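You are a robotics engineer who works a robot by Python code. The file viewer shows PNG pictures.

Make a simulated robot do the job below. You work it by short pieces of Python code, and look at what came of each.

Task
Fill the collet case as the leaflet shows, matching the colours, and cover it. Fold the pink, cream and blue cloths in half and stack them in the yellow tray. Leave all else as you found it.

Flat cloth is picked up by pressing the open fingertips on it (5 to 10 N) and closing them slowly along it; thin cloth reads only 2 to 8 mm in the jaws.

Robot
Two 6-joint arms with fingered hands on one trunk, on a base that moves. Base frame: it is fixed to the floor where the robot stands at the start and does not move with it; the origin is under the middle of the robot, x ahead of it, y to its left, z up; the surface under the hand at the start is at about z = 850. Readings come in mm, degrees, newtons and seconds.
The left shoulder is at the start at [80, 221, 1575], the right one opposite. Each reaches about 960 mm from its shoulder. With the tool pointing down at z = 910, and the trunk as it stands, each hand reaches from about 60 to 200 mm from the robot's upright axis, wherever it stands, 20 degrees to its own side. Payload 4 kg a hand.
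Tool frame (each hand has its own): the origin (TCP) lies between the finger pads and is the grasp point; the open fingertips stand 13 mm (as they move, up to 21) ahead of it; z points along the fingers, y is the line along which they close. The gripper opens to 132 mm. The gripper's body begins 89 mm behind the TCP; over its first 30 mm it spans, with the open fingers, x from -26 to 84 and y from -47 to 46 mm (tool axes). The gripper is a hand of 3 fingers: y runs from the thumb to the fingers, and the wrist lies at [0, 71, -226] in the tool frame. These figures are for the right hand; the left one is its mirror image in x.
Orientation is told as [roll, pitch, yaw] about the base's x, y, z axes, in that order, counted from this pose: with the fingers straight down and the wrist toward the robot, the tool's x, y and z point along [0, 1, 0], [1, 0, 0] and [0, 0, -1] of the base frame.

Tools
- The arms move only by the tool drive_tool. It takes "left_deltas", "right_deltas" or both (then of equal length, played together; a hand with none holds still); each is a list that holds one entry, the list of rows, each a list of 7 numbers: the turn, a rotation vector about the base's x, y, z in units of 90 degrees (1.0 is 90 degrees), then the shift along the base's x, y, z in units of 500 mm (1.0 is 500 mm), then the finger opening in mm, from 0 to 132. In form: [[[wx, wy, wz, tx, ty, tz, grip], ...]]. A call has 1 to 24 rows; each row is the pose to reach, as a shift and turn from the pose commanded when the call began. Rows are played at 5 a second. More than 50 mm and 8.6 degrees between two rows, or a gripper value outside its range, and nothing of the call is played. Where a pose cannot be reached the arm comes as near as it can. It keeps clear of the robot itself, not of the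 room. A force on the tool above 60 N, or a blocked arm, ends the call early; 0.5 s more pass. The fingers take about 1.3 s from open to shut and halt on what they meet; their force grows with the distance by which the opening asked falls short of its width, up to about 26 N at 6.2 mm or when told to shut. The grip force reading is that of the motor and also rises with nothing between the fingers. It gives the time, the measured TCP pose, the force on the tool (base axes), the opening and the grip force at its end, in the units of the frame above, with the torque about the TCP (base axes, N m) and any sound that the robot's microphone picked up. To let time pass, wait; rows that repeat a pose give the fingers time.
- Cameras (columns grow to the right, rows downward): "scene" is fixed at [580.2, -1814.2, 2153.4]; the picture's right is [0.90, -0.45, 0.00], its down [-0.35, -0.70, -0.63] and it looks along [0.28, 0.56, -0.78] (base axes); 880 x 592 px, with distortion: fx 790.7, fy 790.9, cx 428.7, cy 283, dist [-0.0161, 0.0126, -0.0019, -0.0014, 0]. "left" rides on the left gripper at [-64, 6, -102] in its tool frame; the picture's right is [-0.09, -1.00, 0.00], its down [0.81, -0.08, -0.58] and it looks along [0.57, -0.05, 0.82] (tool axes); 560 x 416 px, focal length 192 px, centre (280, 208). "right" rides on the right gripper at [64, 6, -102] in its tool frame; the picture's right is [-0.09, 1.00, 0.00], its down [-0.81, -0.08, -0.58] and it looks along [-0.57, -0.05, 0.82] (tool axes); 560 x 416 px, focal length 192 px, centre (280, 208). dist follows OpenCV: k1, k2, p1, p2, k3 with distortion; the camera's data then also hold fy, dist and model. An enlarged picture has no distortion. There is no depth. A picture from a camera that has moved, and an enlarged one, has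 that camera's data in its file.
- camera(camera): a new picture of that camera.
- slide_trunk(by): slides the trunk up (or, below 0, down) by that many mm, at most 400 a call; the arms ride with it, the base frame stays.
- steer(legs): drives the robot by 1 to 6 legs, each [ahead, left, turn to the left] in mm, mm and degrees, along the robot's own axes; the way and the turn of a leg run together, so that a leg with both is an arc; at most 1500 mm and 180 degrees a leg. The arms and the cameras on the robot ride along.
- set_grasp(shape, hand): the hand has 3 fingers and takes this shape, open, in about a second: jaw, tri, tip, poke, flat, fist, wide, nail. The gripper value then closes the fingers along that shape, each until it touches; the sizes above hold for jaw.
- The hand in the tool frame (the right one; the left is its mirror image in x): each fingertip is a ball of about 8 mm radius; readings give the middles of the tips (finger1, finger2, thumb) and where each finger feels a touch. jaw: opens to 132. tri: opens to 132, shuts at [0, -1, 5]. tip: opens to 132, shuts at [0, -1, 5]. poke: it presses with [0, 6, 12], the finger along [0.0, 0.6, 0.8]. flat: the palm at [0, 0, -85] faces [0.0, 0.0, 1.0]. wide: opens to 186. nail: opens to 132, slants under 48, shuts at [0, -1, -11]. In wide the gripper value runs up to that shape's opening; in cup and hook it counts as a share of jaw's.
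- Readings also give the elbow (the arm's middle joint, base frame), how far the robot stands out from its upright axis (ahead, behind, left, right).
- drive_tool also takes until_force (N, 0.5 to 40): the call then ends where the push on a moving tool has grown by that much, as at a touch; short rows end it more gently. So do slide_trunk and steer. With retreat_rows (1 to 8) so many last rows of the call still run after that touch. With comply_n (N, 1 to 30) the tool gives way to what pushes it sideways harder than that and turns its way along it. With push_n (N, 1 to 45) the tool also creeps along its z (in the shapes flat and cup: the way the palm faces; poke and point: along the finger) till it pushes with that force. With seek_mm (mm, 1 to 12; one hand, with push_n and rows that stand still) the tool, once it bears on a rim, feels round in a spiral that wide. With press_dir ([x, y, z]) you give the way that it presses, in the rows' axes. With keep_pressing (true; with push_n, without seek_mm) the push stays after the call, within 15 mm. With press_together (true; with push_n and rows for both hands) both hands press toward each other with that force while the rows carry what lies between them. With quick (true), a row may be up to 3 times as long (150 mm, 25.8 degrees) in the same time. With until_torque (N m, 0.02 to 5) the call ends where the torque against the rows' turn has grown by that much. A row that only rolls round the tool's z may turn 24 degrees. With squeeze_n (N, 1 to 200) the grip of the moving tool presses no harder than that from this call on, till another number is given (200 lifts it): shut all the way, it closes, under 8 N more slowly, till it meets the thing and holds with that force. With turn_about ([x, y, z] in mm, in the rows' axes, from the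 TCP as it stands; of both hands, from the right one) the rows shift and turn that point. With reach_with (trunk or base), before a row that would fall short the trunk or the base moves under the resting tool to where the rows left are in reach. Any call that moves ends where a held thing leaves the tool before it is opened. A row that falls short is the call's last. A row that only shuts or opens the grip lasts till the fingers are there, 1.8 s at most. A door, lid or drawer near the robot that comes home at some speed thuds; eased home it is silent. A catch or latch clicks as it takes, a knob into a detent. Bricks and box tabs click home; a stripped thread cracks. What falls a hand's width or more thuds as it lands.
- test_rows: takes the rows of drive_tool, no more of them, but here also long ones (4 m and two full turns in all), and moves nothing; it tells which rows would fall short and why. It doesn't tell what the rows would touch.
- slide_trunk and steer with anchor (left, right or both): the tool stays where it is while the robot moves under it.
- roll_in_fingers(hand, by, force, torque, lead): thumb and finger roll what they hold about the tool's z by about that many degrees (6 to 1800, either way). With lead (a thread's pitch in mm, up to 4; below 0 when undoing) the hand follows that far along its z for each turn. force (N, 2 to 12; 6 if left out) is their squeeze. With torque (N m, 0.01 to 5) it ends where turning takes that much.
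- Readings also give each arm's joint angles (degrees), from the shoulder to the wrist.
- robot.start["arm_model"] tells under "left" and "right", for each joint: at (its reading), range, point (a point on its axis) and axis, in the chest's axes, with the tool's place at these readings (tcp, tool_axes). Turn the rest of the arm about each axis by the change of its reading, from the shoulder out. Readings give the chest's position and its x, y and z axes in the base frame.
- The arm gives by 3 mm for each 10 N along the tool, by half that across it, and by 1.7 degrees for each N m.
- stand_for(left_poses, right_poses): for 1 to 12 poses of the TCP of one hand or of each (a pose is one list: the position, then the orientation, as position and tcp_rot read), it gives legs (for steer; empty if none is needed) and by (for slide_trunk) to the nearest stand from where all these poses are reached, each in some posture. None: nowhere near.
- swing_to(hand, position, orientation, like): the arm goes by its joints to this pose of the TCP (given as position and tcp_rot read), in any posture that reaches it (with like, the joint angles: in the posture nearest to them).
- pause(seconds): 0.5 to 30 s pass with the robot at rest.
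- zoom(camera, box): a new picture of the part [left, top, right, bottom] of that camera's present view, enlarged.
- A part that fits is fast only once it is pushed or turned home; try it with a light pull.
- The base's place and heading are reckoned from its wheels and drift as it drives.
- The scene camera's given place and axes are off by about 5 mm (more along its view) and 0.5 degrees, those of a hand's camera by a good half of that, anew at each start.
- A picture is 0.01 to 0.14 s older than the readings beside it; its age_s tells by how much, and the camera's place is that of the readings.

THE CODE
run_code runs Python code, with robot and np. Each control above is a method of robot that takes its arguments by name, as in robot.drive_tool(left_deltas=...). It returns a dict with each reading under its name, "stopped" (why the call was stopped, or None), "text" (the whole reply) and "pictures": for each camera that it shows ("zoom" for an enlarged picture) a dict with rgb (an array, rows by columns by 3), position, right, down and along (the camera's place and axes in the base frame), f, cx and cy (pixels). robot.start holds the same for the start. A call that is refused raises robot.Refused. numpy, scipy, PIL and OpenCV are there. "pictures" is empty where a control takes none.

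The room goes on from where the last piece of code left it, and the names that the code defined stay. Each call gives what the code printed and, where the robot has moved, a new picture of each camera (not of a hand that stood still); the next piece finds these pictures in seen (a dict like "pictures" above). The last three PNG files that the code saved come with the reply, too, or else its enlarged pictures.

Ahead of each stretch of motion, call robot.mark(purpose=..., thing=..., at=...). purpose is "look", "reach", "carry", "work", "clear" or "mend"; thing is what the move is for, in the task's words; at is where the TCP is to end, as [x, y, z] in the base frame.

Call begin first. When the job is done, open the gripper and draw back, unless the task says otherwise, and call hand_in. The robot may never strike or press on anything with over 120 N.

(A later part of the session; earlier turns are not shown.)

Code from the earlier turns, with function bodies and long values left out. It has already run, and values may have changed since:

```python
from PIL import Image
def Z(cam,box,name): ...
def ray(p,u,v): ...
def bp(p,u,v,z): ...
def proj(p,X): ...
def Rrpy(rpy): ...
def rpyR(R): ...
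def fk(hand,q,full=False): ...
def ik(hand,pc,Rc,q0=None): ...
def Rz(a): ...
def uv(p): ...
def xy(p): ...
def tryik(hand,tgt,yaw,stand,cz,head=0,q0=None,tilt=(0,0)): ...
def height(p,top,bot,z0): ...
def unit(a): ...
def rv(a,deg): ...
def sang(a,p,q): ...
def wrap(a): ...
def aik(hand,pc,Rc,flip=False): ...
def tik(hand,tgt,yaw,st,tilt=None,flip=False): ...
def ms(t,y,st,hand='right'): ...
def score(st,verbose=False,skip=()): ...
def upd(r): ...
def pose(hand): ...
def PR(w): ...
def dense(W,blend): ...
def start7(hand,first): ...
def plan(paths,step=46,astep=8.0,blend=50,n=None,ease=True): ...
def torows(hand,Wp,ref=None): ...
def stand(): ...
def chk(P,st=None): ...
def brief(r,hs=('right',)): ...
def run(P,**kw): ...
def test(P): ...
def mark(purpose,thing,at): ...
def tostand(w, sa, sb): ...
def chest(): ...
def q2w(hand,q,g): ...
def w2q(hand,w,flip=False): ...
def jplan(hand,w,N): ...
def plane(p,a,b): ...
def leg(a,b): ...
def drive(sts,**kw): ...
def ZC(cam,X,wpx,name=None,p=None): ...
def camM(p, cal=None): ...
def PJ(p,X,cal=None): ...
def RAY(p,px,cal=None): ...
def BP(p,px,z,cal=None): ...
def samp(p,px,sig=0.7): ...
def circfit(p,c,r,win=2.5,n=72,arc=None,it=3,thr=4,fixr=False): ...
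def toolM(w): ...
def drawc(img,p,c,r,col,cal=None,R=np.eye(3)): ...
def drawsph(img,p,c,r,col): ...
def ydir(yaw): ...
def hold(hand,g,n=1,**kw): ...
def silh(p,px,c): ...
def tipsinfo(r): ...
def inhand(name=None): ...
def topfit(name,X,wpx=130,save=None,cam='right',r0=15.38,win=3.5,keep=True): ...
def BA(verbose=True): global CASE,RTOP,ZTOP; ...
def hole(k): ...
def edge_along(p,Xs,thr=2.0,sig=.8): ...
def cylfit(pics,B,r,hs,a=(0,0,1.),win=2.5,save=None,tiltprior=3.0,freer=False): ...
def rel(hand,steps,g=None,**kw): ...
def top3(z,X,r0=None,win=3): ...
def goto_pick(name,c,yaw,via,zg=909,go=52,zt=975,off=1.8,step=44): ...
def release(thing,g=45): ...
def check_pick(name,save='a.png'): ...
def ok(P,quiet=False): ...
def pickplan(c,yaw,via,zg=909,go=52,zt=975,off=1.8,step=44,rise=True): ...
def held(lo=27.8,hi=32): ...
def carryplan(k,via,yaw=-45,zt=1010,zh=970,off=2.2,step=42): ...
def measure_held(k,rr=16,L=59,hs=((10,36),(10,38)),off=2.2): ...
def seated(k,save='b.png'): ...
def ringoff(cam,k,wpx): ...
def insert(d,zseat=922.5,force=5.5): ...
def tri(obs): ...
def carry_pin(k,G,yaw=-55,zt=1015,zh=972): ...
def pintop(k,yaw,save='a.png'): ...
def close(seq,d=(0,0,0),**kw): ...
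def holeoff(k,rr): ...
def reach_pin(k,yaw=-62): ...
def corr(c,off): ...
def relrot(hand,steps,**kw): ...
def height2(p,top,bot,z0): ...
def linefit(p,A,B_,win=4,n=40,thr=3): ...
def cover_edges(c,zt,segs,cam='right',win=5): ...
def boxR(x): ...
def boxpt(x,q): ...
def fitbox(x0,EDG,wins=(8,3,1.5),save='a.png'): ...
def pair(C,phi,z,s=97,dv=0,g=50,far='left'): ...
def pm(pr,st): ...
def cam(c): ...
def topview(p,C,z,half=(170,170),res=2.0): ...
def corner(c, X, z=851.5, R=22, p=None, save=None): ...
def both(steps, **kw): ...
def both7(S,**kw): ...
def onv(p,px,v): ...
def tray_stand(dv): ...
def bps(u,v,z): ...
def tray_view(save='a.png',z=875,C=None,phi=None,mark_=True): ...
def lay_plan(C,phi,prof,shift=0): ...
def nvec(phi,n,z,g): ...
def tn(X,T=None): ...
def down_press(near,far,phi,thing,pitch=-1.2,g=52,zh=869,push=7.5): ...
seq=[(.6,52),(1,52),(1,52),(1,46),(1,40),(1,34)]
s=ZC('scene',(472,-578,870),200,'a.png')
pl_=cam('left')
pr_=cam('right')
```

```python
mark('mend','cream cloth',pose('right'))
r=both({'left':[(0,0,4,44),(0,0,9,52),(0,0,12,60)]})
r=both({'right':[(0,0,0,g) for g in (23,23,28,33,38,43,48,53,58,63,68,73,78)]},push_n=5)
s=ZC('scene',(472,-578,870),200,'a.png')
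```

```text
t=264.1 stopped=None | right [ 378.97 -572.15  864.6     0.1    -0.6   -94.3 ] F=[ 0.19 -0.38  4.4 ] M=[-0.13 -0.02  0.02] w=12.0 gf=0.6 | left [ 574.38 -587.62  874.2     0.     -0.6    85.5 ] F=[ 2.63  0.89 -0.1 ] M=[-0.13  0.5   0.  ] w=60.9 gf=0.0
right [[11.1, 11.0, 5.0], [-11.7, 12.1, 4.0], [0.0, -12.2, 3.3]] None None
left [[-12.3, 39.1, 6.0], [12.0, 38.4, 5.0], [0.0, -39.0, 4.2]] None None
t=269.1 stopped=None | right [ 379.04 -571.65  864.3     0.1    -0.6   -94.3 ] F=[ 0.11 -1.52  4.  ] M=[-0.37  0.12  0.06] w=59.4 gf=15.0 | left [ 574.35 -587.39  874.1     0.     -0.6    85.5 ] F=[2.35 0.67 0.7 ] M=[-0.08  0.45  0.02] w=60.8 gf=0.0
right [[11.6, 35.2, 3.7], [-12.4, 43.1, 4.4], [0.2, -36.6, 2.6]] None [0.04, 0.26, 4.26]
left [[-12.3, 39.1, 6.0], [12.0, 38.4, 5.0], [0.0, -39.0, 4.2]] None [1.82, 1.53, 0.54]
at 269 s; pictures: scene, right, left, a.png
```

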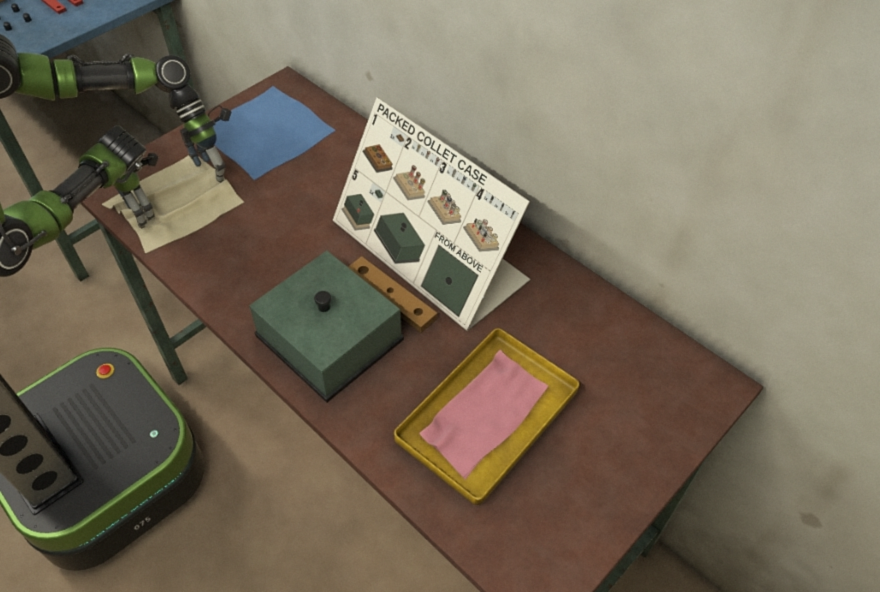

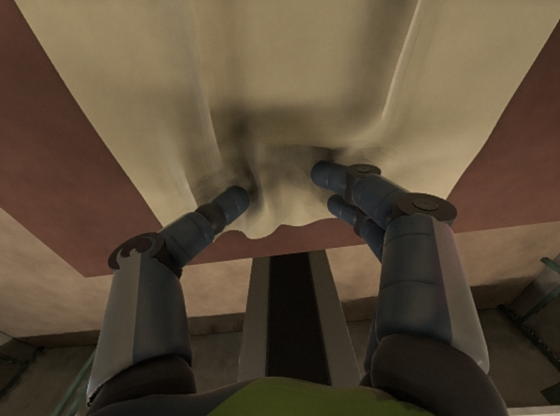

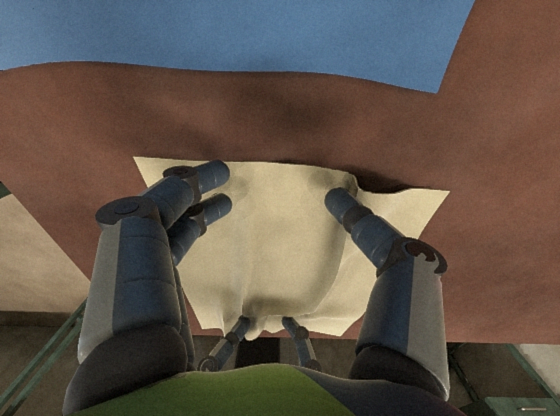

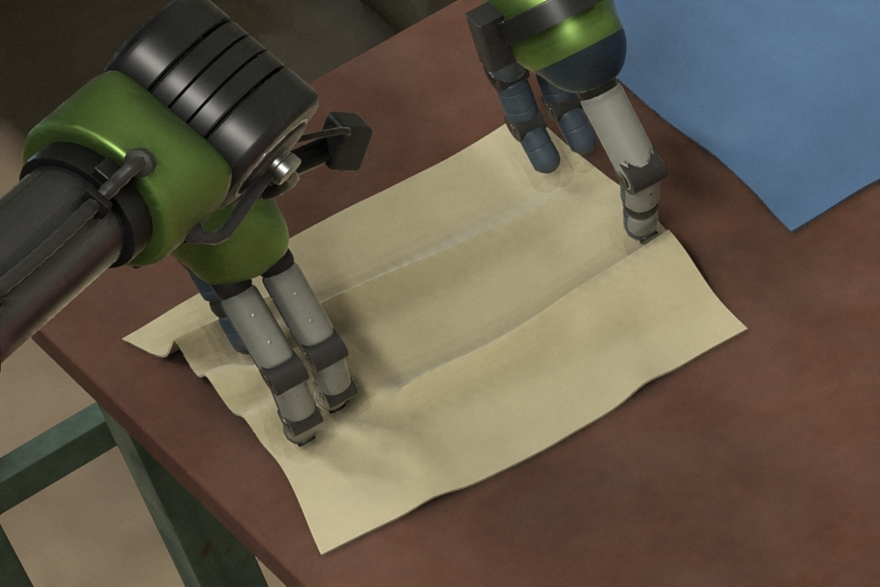

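```python
pl_=cam('left'); pr_=cam('right')
print('far corners',BP(pl_,[(133,156),(450,190)],851.5)); print('scene',BP(s,[(747,329),(322,554),(122,339)],851.5))
a_=ZC('left',(585,-595,855),340,p=pl_); Image.fromarray(a_['rgb'][130:300]).resize((1680,510),Image.BICUBIC).save('a.png')
s2=ZC('scene',(570,-600,860),146,'b.png')
a2_=ZC('left',(585,-655,858),150,'c.png',p=pl_)
```

```text
far corners [[ 592.42 -489.38  851.5 ]
 [ 572.39 -717.    851.5 ]]
scene [[ 574.48 -707.05  851.5 ]
 [ 330.82 -683.02  851.5 ]
 [ 339.42 -479.8   851.5 ]]
at 270 s; pictures: a.png, b.png, c.png
```

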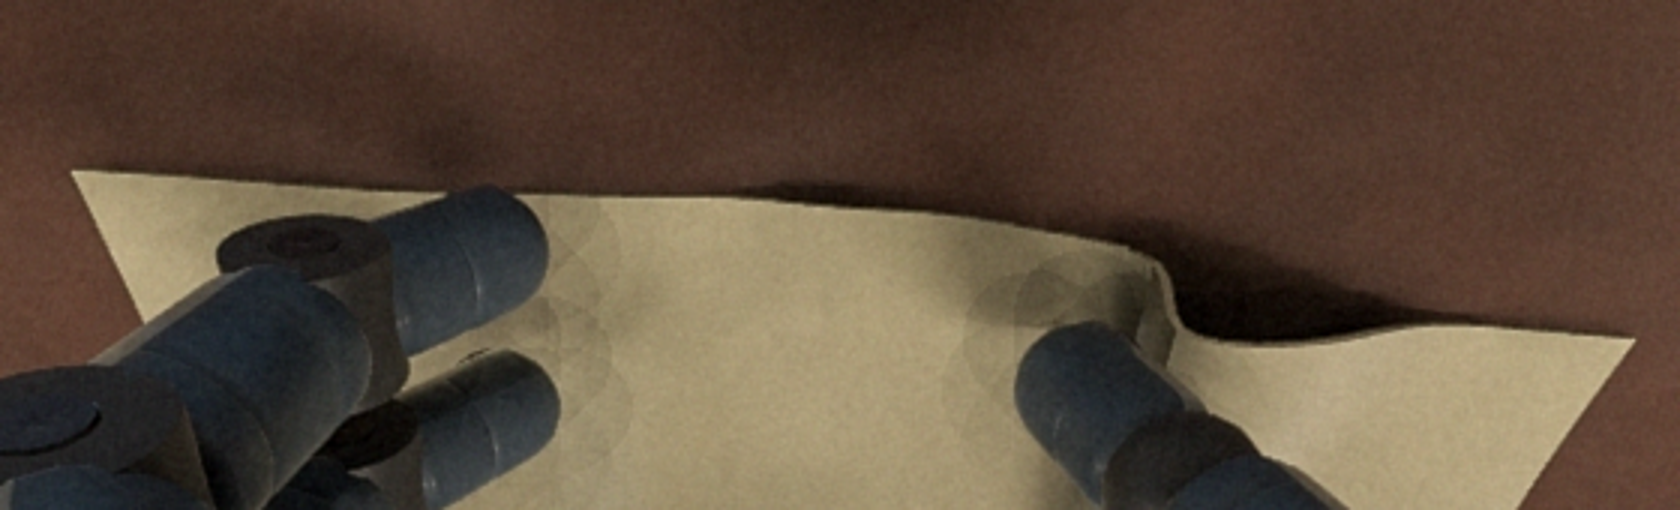

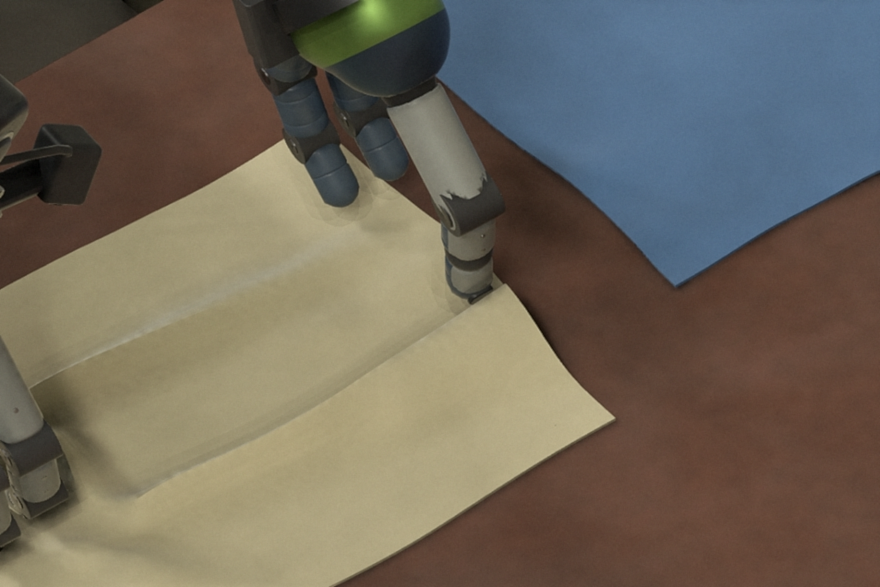

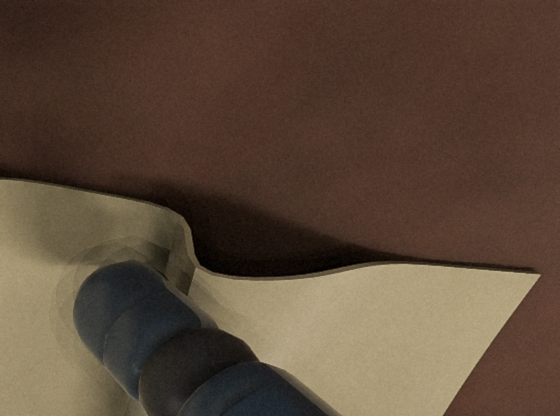

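```python
edge=BP(a_,np.array([(72,171),(400,191),(720,198),(930,213),(1120,246)])/3+[0,130],851.5); L=np.r_[0,np.cumsum(np.linalg.norm(np.diff(edge,axis=0),axis=1))]; print(edge,L)
mid=np.array([np.interp(125.6,L,edge[:,i]) for i in range(2)]); print('far middle',mid)
nr=pose('right')[:2]; d=unit(mid-nr); ph=np.degrees(np.arctan2(d[1],d[0])); far=mid-28*d; print(far,ph)
w=pose('left')
Pl=np.array([[w[0]+(far[0]-w[0])*f,w[1]+(far[1]-w[1])*f,z,0,-.4,w[5]+(ph+91-w[5])*f,g] for f,z,g in [(.15,878,52),(.5,880,45),(.85,879,45),(1,874,45),(1,869,45)]])
r=run({'left':Pl})
r=both({'left':[(*(far-pose('left')[:2]),0,45)]*5,'right':[(0,0,0,58)]*5},push_n=4,squeeze_n=3)
s=ZC('scene',(472,-590,870),200,'a.png')
```

```text
[[ 591.9  -489.39  851.5 ]
 [ 590.21 -534.42  851.5 ]
 [ 590.39 -579.16  851.5 ]
 [ 588.97 -608.69  851.5 ]
 [ 584.72 -636.42  851.5 ]] [  0.    45.07  89.8  119.37 147.42]
far middle [ 588.02 -614.85]
[ 560.6  -609.18] -11.680452356976474
t=271.6 stopped=None | left [ 560.07 -609.23  869.5     0.2    -0.3    79.3 ] F=[1.97 0.8  1.  ] M=[-0.09  0.39  0.02] w=44.9 gf=0.1
t=273.8 stopped=None | right [ 379.11 -571.46  864.9     0.1    -0.5   -94.3 ] F=[0.2  0.57 3.9 ] M=[-0.07  0.04  0.04] w=56.8 gf=0.4 | left [ 560.7  -608.92  865.6     0.2    -0.2    79.3 ] F=[1.49 0.33 1.6 ] M=[-0.07  0.37  0.03] w=45.2 gf=0.0
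right [[12.0, 37.6, 5.0], [-12.3, 35.9, 4.9], [0.7, -37.3, 4.0]] None [-0.12, 0.69, 3.4]
left [[-12.5, 30.0, 4.5], [11.8, 31.0, 4.8], [0.3, -31.2, 3.8]] None [1.47, 1.05, 1.56]
at 274 s; pictures: scene, right, left, a.png
```

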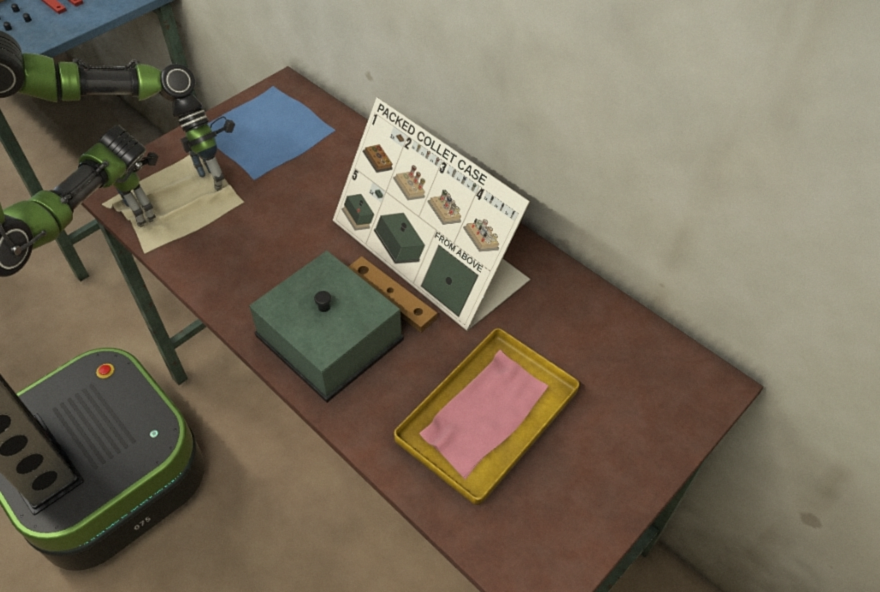

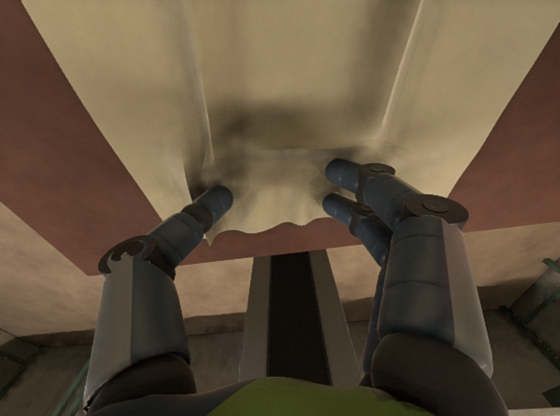

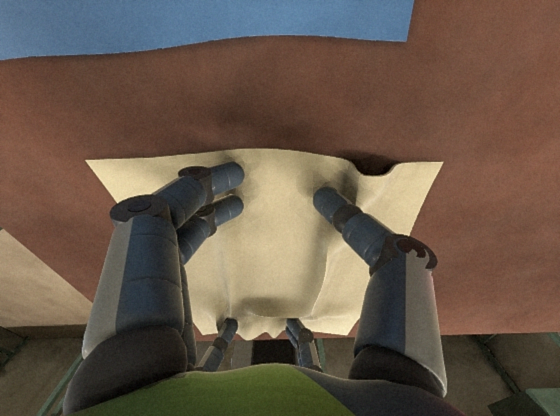

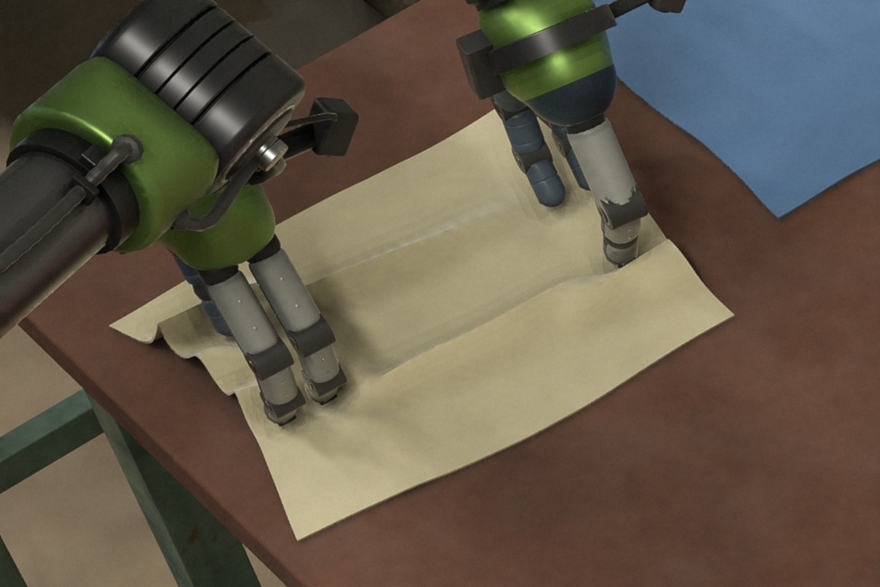

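```python
mark('work','cream cloth',pose('right'))
r=both({'left':[(0,0,0,g) for g in (45,45,41.5,38,34.5,31,27.5)],'right':[(0,0,0,g) for g in (58,54,50,46,42,38,34)]},push_n=4.5,squeeze_n=3)
s=ZC('scene',(472,-590,870),200,'a.png')
```

```text
t=276.0 stopped=None | right [ 378.69 -571.74  864.6     0.1    -0.6   -94.3 ] F=[1.08 0.69 1.9 ] M=[-0.03  0.06  0.  ] w=46.3 gf=3.0 | left [ 560.95 -609.43  865.5     0.2    -0.2    79.3 ] F=[1.14 0.56 6.  ] M=[-0.01  0.4   0.07] w=36.5 gf=2.9
right [[11.8, 32.4, 5.4], [-12.9, 30.1, 4.0], [-0.1, -31.5, 3.8]] None [0.22, 0.59, 4.17]
left [[-11.7, 28.1, 5.2], [11.7, 25.5, 4.6], [-0.9, -27.3, 4.3]] None [1.32, 0.93, 4.68]
at 276 s; pictures: scene, right, left, a.png
```

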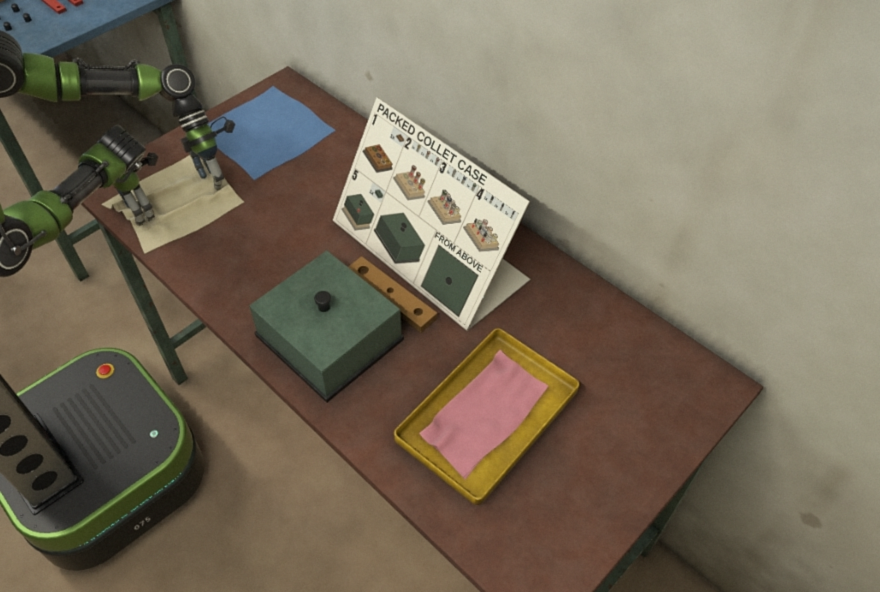

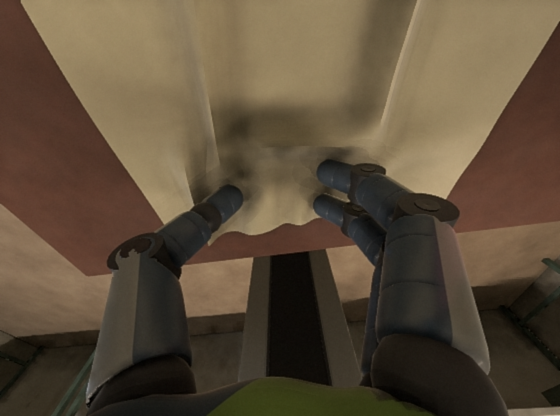

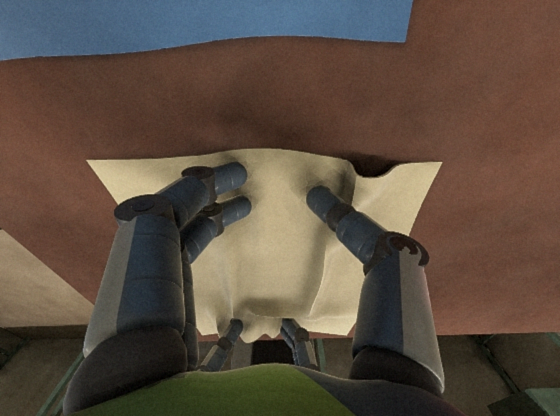

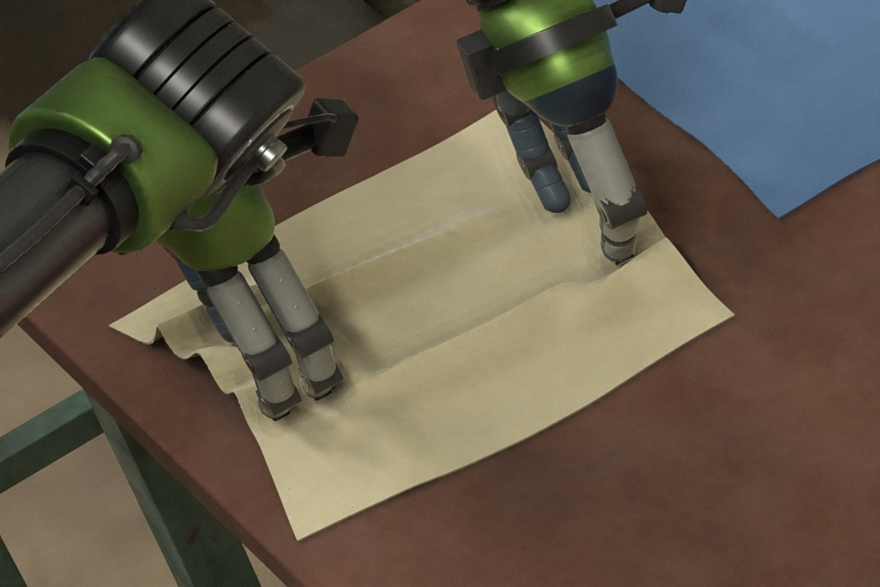

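```python
r=both({'left':[(0,0,0,g) for g in (24,20,16,12)],'right':[(0,0,0,g) for g in (30,26,22,18)]},push_n=4.5,squeeze_n=6)
s=ZC('scene',(472,-590,870),200,'a.png')
```

```text
t=277.7 stopped=None | right [ 378.87 -572.75  864.      0.     -0.8   -94.3 ] F=[-0.18 -2.37  4.6 ] M=[-0.27  0.06  0.05] w=29.5 gf=6.0 | left [ 561.2  -610.25  864.5     0.2    -0.3    79.3 ] F=[ 1.71 -0.27  3.6 ] M=[-0.08  0.31  0.04] w=23.0 gf=5.7
right [[12.7, 21.1, 4.5], [-12.3, 22.1, 4.1], [-0.5, -17.6, 1.9]] None [0.03, -0.55, 4.18]
left [[-12.1, 18.5, 3.7], [12.1, 14.9, 4.1], [0.0, -14.7, 1.5]] None [1.21, 2.27, 4.44]
at 278 s; pictures: scene, right, left, a.png
```

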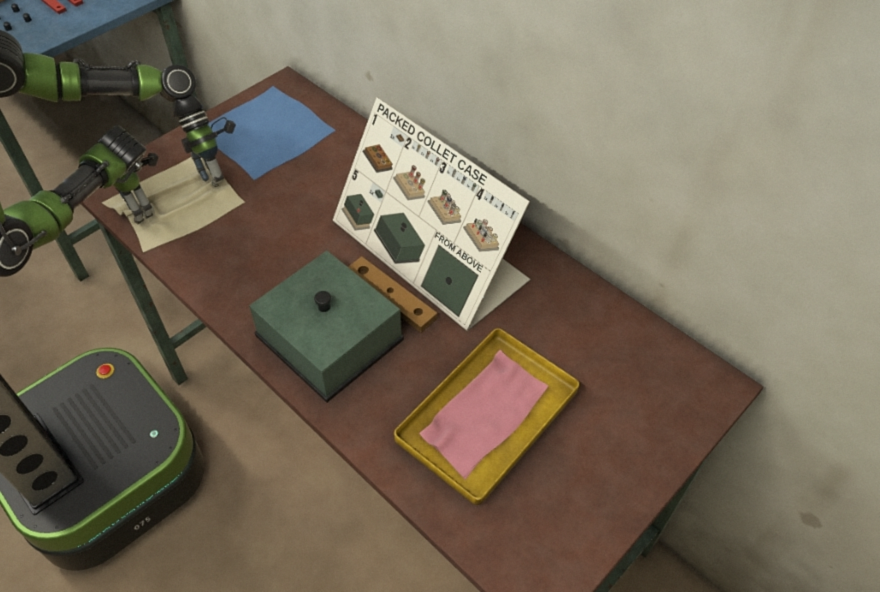

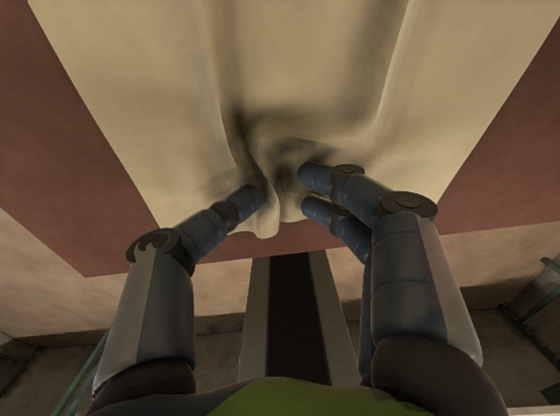

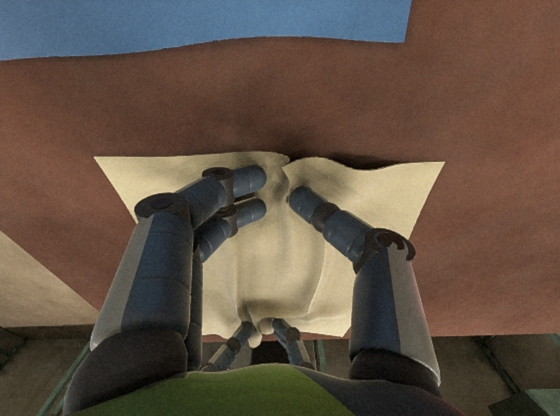

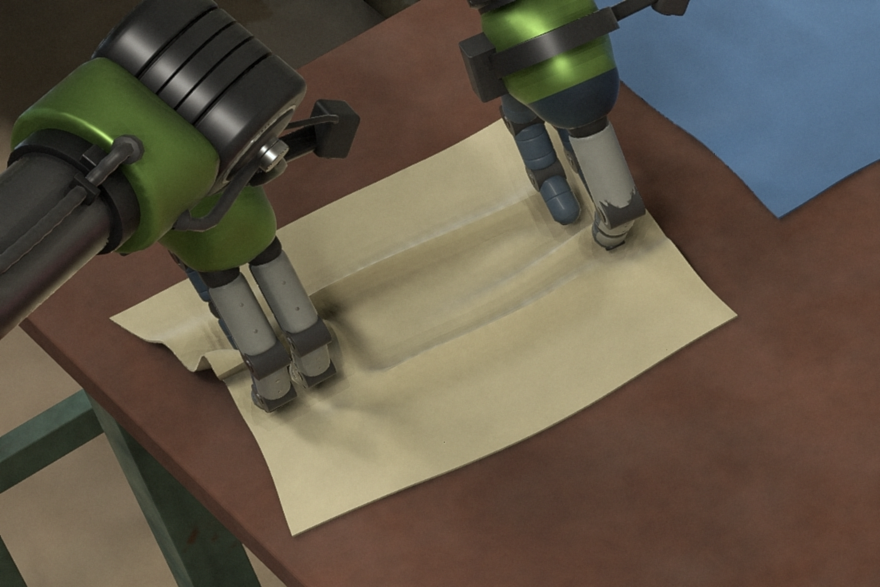

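```python
a_=ZC('left',pose('left')[:3],170,'a.png'); b_=ZC('right',pose('right')[:3],170,'b.png'); s2=ZC('scene',(370,-572,870),146,'c.png')
```

```text
at 279 s; pictures: a.png, b.png, c.png
```

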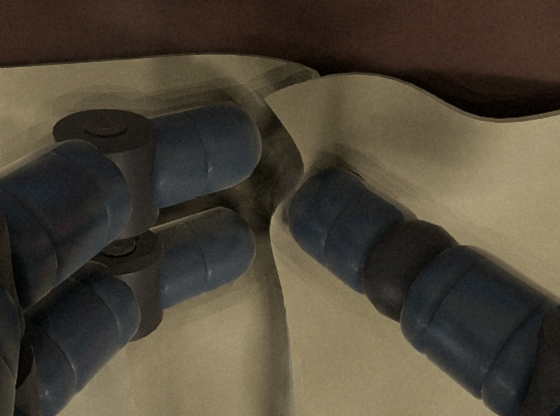

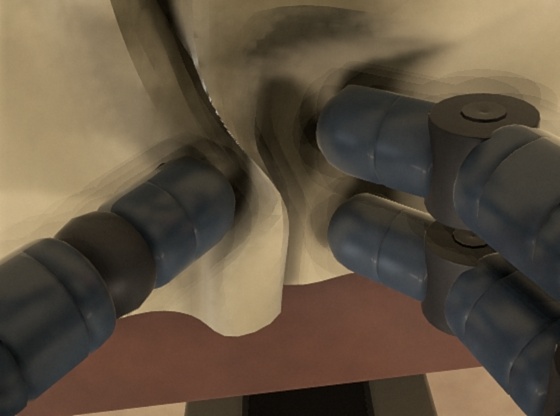

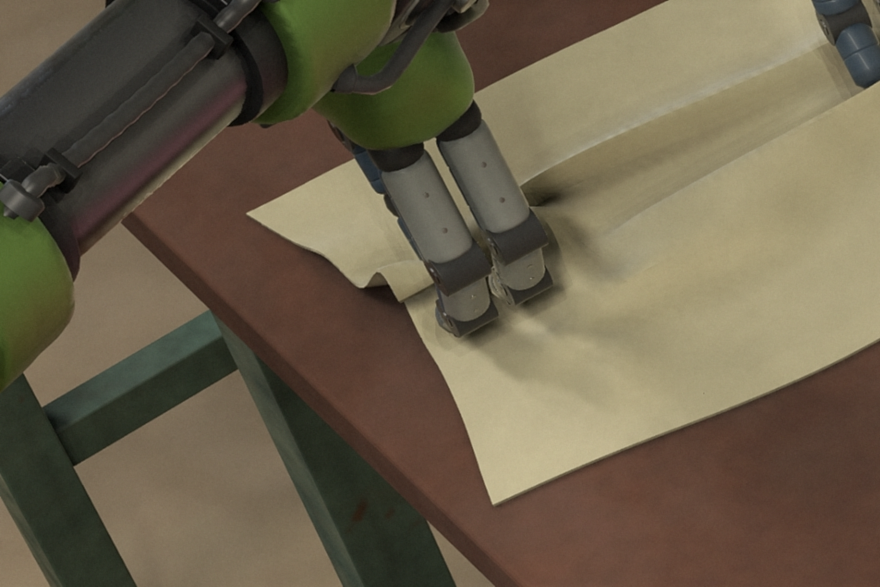

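```python
r=both({'left':[(0,0,0,g) for g in (8,4,0,0)],'right':[(0,0,0,g) for g in (13,8,4,0)]},push_n=4,squeeze_n=7.5)
r=both([(0,0,0,0)]*2,squeeze_n=200)
a_=ZC('left',pose('left')[:3],170,'a.png'); b_=ZC('right',pose('right')[:3],170,'b.png'); s=ZC('scene',(472,-590,870),200,'c.png')
```

```text
t=281.0 stopped=None | right [ 378.63 -571.93  863.9     0.     -0.7   -94.3 ] F=[-0.83 -1.19  5.2 ] M=[-0.18  0.07  0.05] w=11.8 gf=7.3 | left [ 560.61 -608.89  864.      0.2    -0.3    79.3 ] F=[1.41 2.26 3.7 ] M=[-0.09  0.38  0.03] w=7.1 gf=8.1
right [[11.5, 9.9, 2.5], [-11.4, 9.9, 4.5], [0.0, -9.1, 2.2]] None [-0.03, -1.45, 4.36]
left [[-12.2, 9.1, 4.4], [12.1, 7.4, 4.2], [-0.5, -6.7, 1.5]] None [0.77, 2.5, 3.9]
t=281.8 stopped=None | right [ 378.78 -572.09  864.2     0.     -0.6   -94.3 ] F=[-0.9  -1.07  5.4 ] M=[-0.16  0.    0.02] w=9.1 gf=26.1 | left [ 560.35 -609.33  863.6     0.3    -0.2    79.2 ] F=[1.14 0.56 2.2 ] M=[-0.13  0.39  0.01] w=5.9 gf=26.0
right [[12.2, 8.3, 2.7], [-12.7, 9.1, 4.1], [-0.2, -6.3, 0.9]] None [-0.51, -1.24, 5.22]
left [[-11.5, 6.6, 3.0], [12.0, 4.7, 3.2], [0.0, -4.7, 0.9]] None [0.89, 1.41, 2.75]
at 282 s; pictures: scene, right, left, a.png, b.png, c.png
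```

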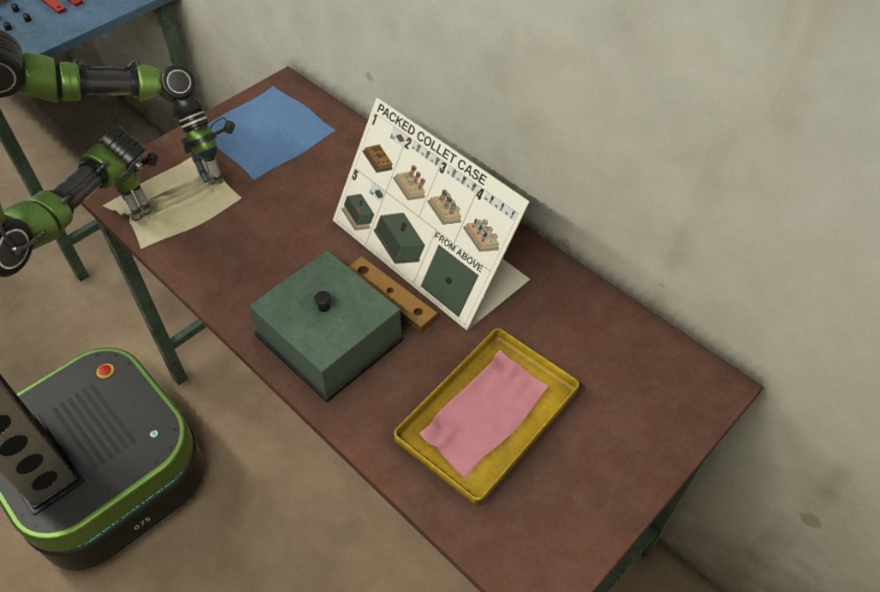

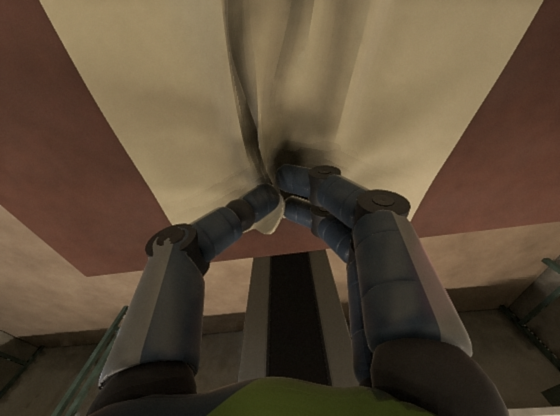

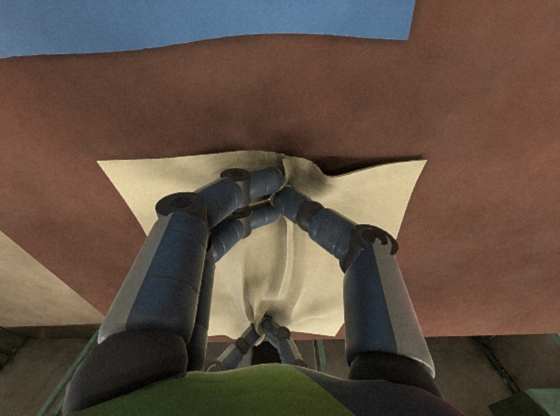

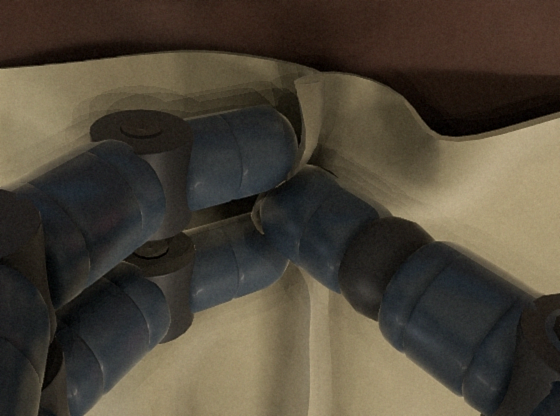

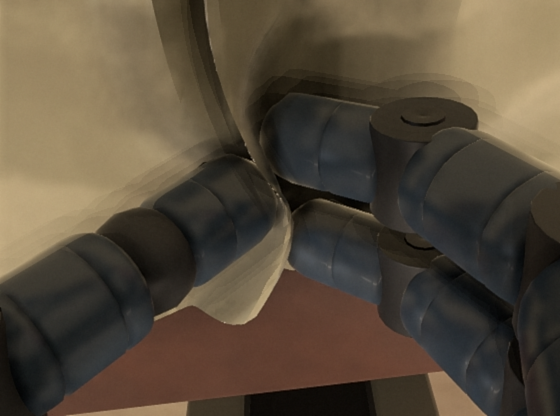

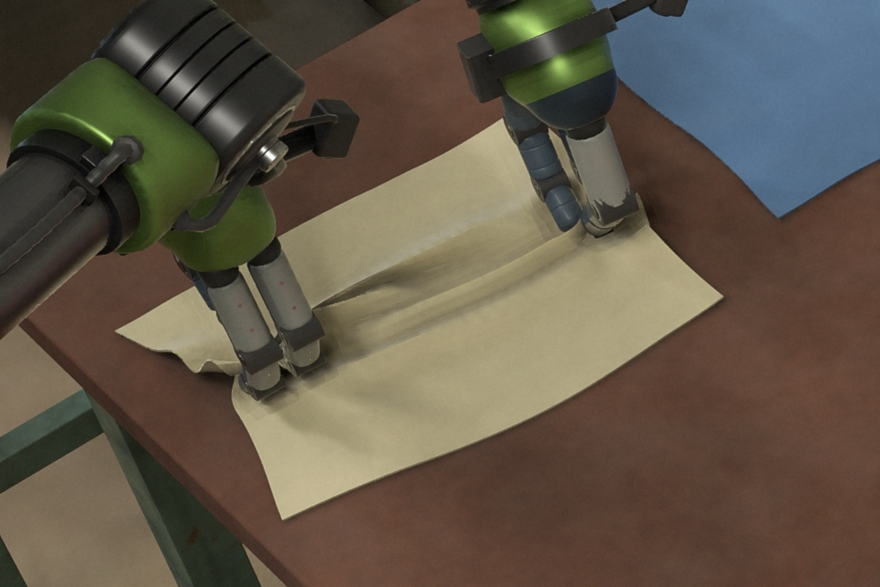

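```python
def lift_plan(tg,zs,start=6):
    P={}
    for h in tg:
        w=pose(h); W=[]
        for i,z in enumerate(zs):
            f=np.clip((i-start+1)/(len(zs)-start-1),0,1); f=f*f*(3-2*f)
            x=w+(tg[h][:6]-w)*f; x[2]=w[2]+z; W.append(np.r_[x,0])
        P[h]=np.array(W)
    return P
st=stand(); nr=pose('right'); fr=nr[:3]+191*ydir(st[2])
tg={'right':np.r_[nr[:3],0,-.5,st[2]-90],'left':np.r_[fr,0,-.5,st[2]+90]}
zs=[3,9,17,27,39,53,69,86,104,122,140,160,185,210,232,250,261]
P=lift_plan(tg,zs,7); chk(P)
if ok(P):
    mark('work','cream cloth',P['right'][-1]); r=run(P)
    s=ZC('scene',(472,-578,1060),260,'a.png'); a_=ZC('left',pose('left')[:3]-[0,0,60],150,'b.png')
```

```text
right 17 rows; min joint margin 10.3, min reach margin 168.3 end q [ -25.94   -2.36    0.    130.18   36.41 -104.74  132.92]
left 17 rows; min joint margin 14.1, min reach margin 33.9 end q [ -19.24   23.63    0.     95.04   37.69 -100.89  122.65]
t=285.8 stopped=None | right [ 379.32 -572.06 1123.4     0.     -0.7   -93.4 ] F=[ 0.1  0.6 -1.2] M=[-0.08 -0.01 -0.01] w=8.3 gf=25.9 | left [ 570.   -583.14 1124.5    -0.2    -0.7    86.7 ] F=[1.62 0.4  0.4 ] M=[-0.04  0.37  0.01] w=5.7 gf=26.4
at 286 s; pictures: scene, right, left, a.png, b.png
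```

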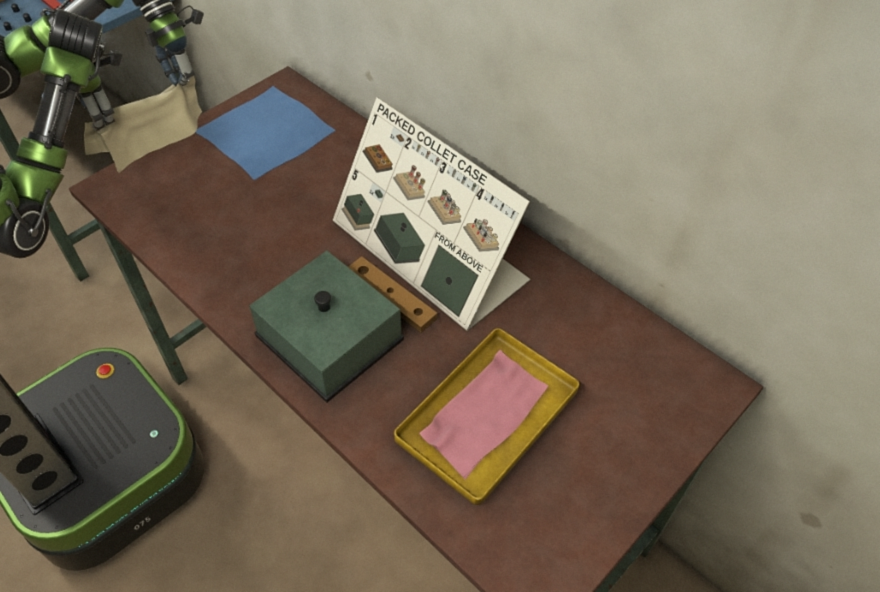

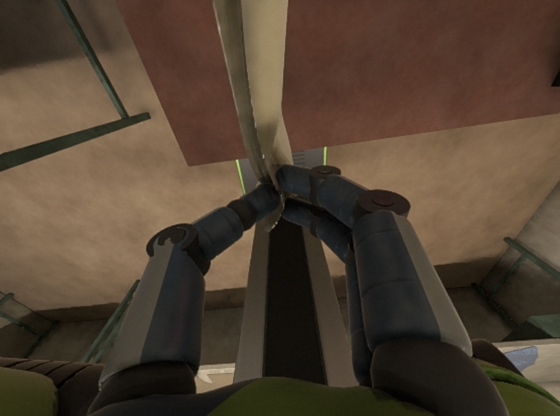

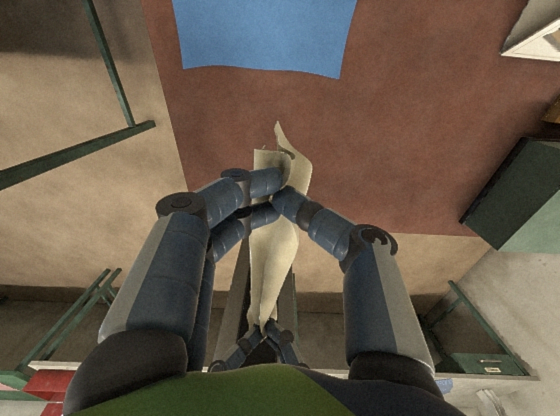

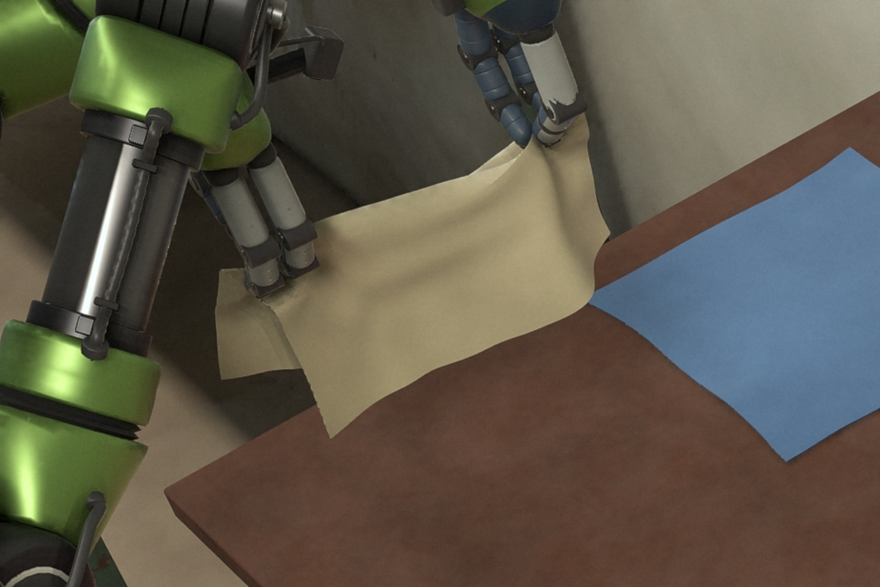

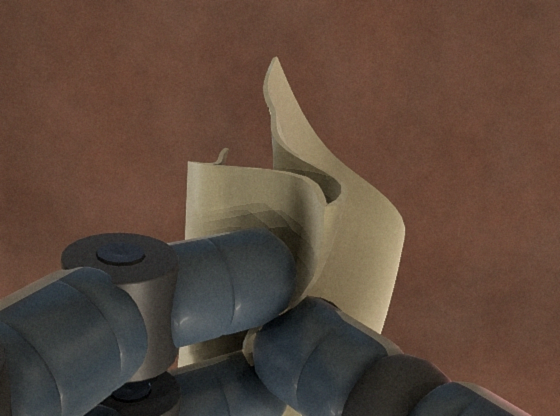

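```python
s=ZC('scene',(472,-578,1070),190,'a.png'); pl_=cam('left'); pr_=cam('right')
a_=ZC('left',pose('left')[:3]-[0,0,60],150,'b.png',p=pl_); b_=ZC('right',pose('right')[:3]-[0,0,40],170,'c.png',p=pr_)
print(PJ(s,[pose('right')[:3],pose('left')[:3]]))
```

```text
[[207.63 274.05]
 [590.05  89.99]]
at 286 s; pictures: a.png, b.png, c.png
```

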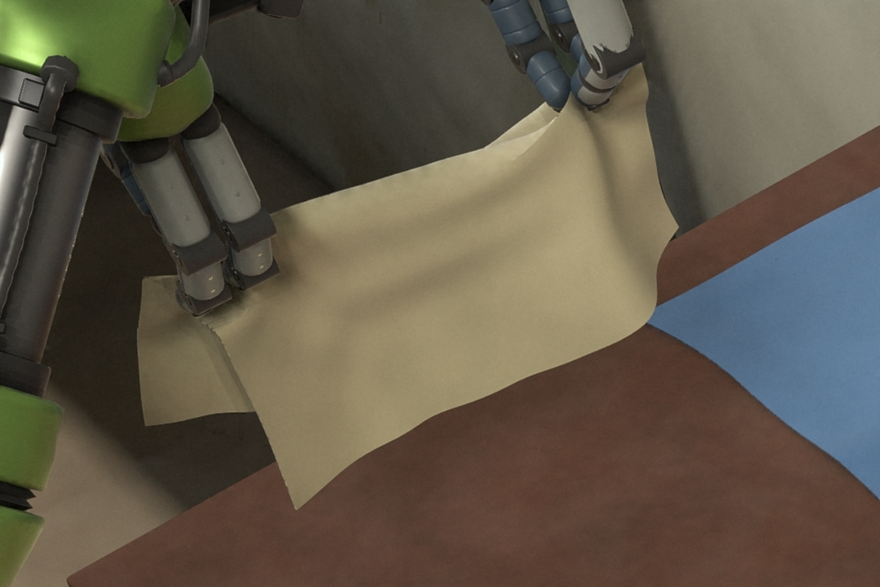

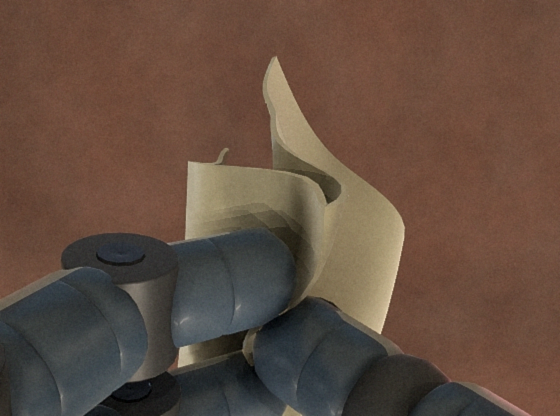

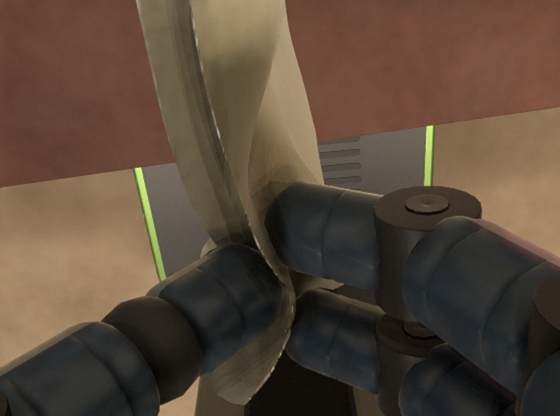

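```python
print('far right corner',tri([(s,(678,229)),(a_,(275,57))]))
print('right layer bulge',tri([(s,(655,310)),(a_,(405,228))]))
for v in (-560,-572,-585): print(v,onv(s,[(145,426),(297,511),(143,277),(440,414),(380,180)],v).round(0).tolist())
print('far left corner at z', [BP(a_,(227,148),z)[0] for z in (1000,1015,1030)], 'left shoulder of fold',[BP(a_,(189,162),z)[0] for z in (1100,1115)])
print('near top',tri([(s,(143,277)),(b_,(245,404))]))
c_=ZC('left',(380,-572,1060),130,'a.png',p=pl_)
```

```text
far right corner (array([ 596.89, -580.08, 1027.21]), [2.14, 2.14])
right layer bulge (array([ 553.17, -621.06, 1027.63]), [0.51, 0.51])
-560 [[331.0, -560.0, 1059.0], [379.0, -560.0, 975.0], [357.0, -560.0, 1128.0], [460.0, -560.0, 984.0], [471.0, -560.0, 1116.0]]
-572 [[328.0, -572.0, 1068.0], [375.0, -572.0, 985.0], [353.0, -572.0, 1137.0], [455.0, -572.0, 994.0], [467.0, -572.0, 1125.0]]
-585 [[324.0, -585.0, 1079.0], [371.0, -585.0, 997.0], [349.0, -585.0, 1147.0], [451.0, -585.0, 1005.0], [462.0, -585.0, 1135.0]]
far left corner at z [array([ 566.34, -566.5 , 1000.  ]), array([ 570.91, -567.69, 1015.  ]), array([ 575.48, -568.88, 1030.  ])] left shoulder of fold [array([ 593.99, -567.58, 1100.  ]), array([ 598.89, -569.57, 1115.  ])]
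near top (array([ 356.54, -562.18, 1129.02]), [0.71, 0.71])
at 286 s; pictures: a.png
```

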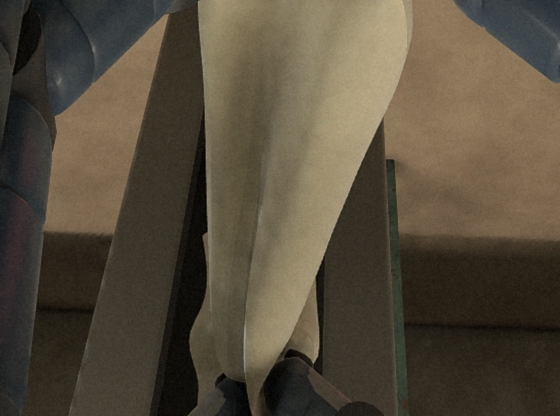

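```python
ph=stand()[2]; C1=(472,-578)
prof=[(-10,1116),(-34,1098),(-64,1074),(-94,1050),(-120,1027),(-138,1008),(-146,996),(-143,988),(-132,981),(-118,973),(-102,964),(-86,954),(-70,943),(-54,931),(-38,918),(-22,905),(-7,893),(7,883),(19,876),(29,872),(35,871)]
P=lay_plan(C1,ph,prof); chk(P)
if ok(P):
    mark('mend','cream cloth',P['right'][-1]); r=run(P)
    s=ZC('scene',(472,-600,860),200,'a.png')
```

```text
left 21 rows; min joint margin 15.9, min reach margin 55.0 end q [-15.62  20.01   0.    57.42  40.26 -70.42  94.02]
right 21 rows; min joint margin 10.8, min reach margin 162.3 end q [-31.74  -6.63   0.    90.64  36.36 -65.73 111.96]
t=291.0 stopped=None | left [ 569.29 -548.95  870.6    -0.3    -0.6    86.7 ] F=[1.9 0.3 1.5] M=[-0.02  0.41  0.01] w=5.7 gf=26.1 | right [ 378.17 -537.61  870.9     0.     -0.8   -93.4 ] F=[ 0.41 -0.04 -0.4 ] M=[-0.01  0.    0.02] w=6.7 gf=26.1
at 291 s; pictures: scene, right, left, a.png
```

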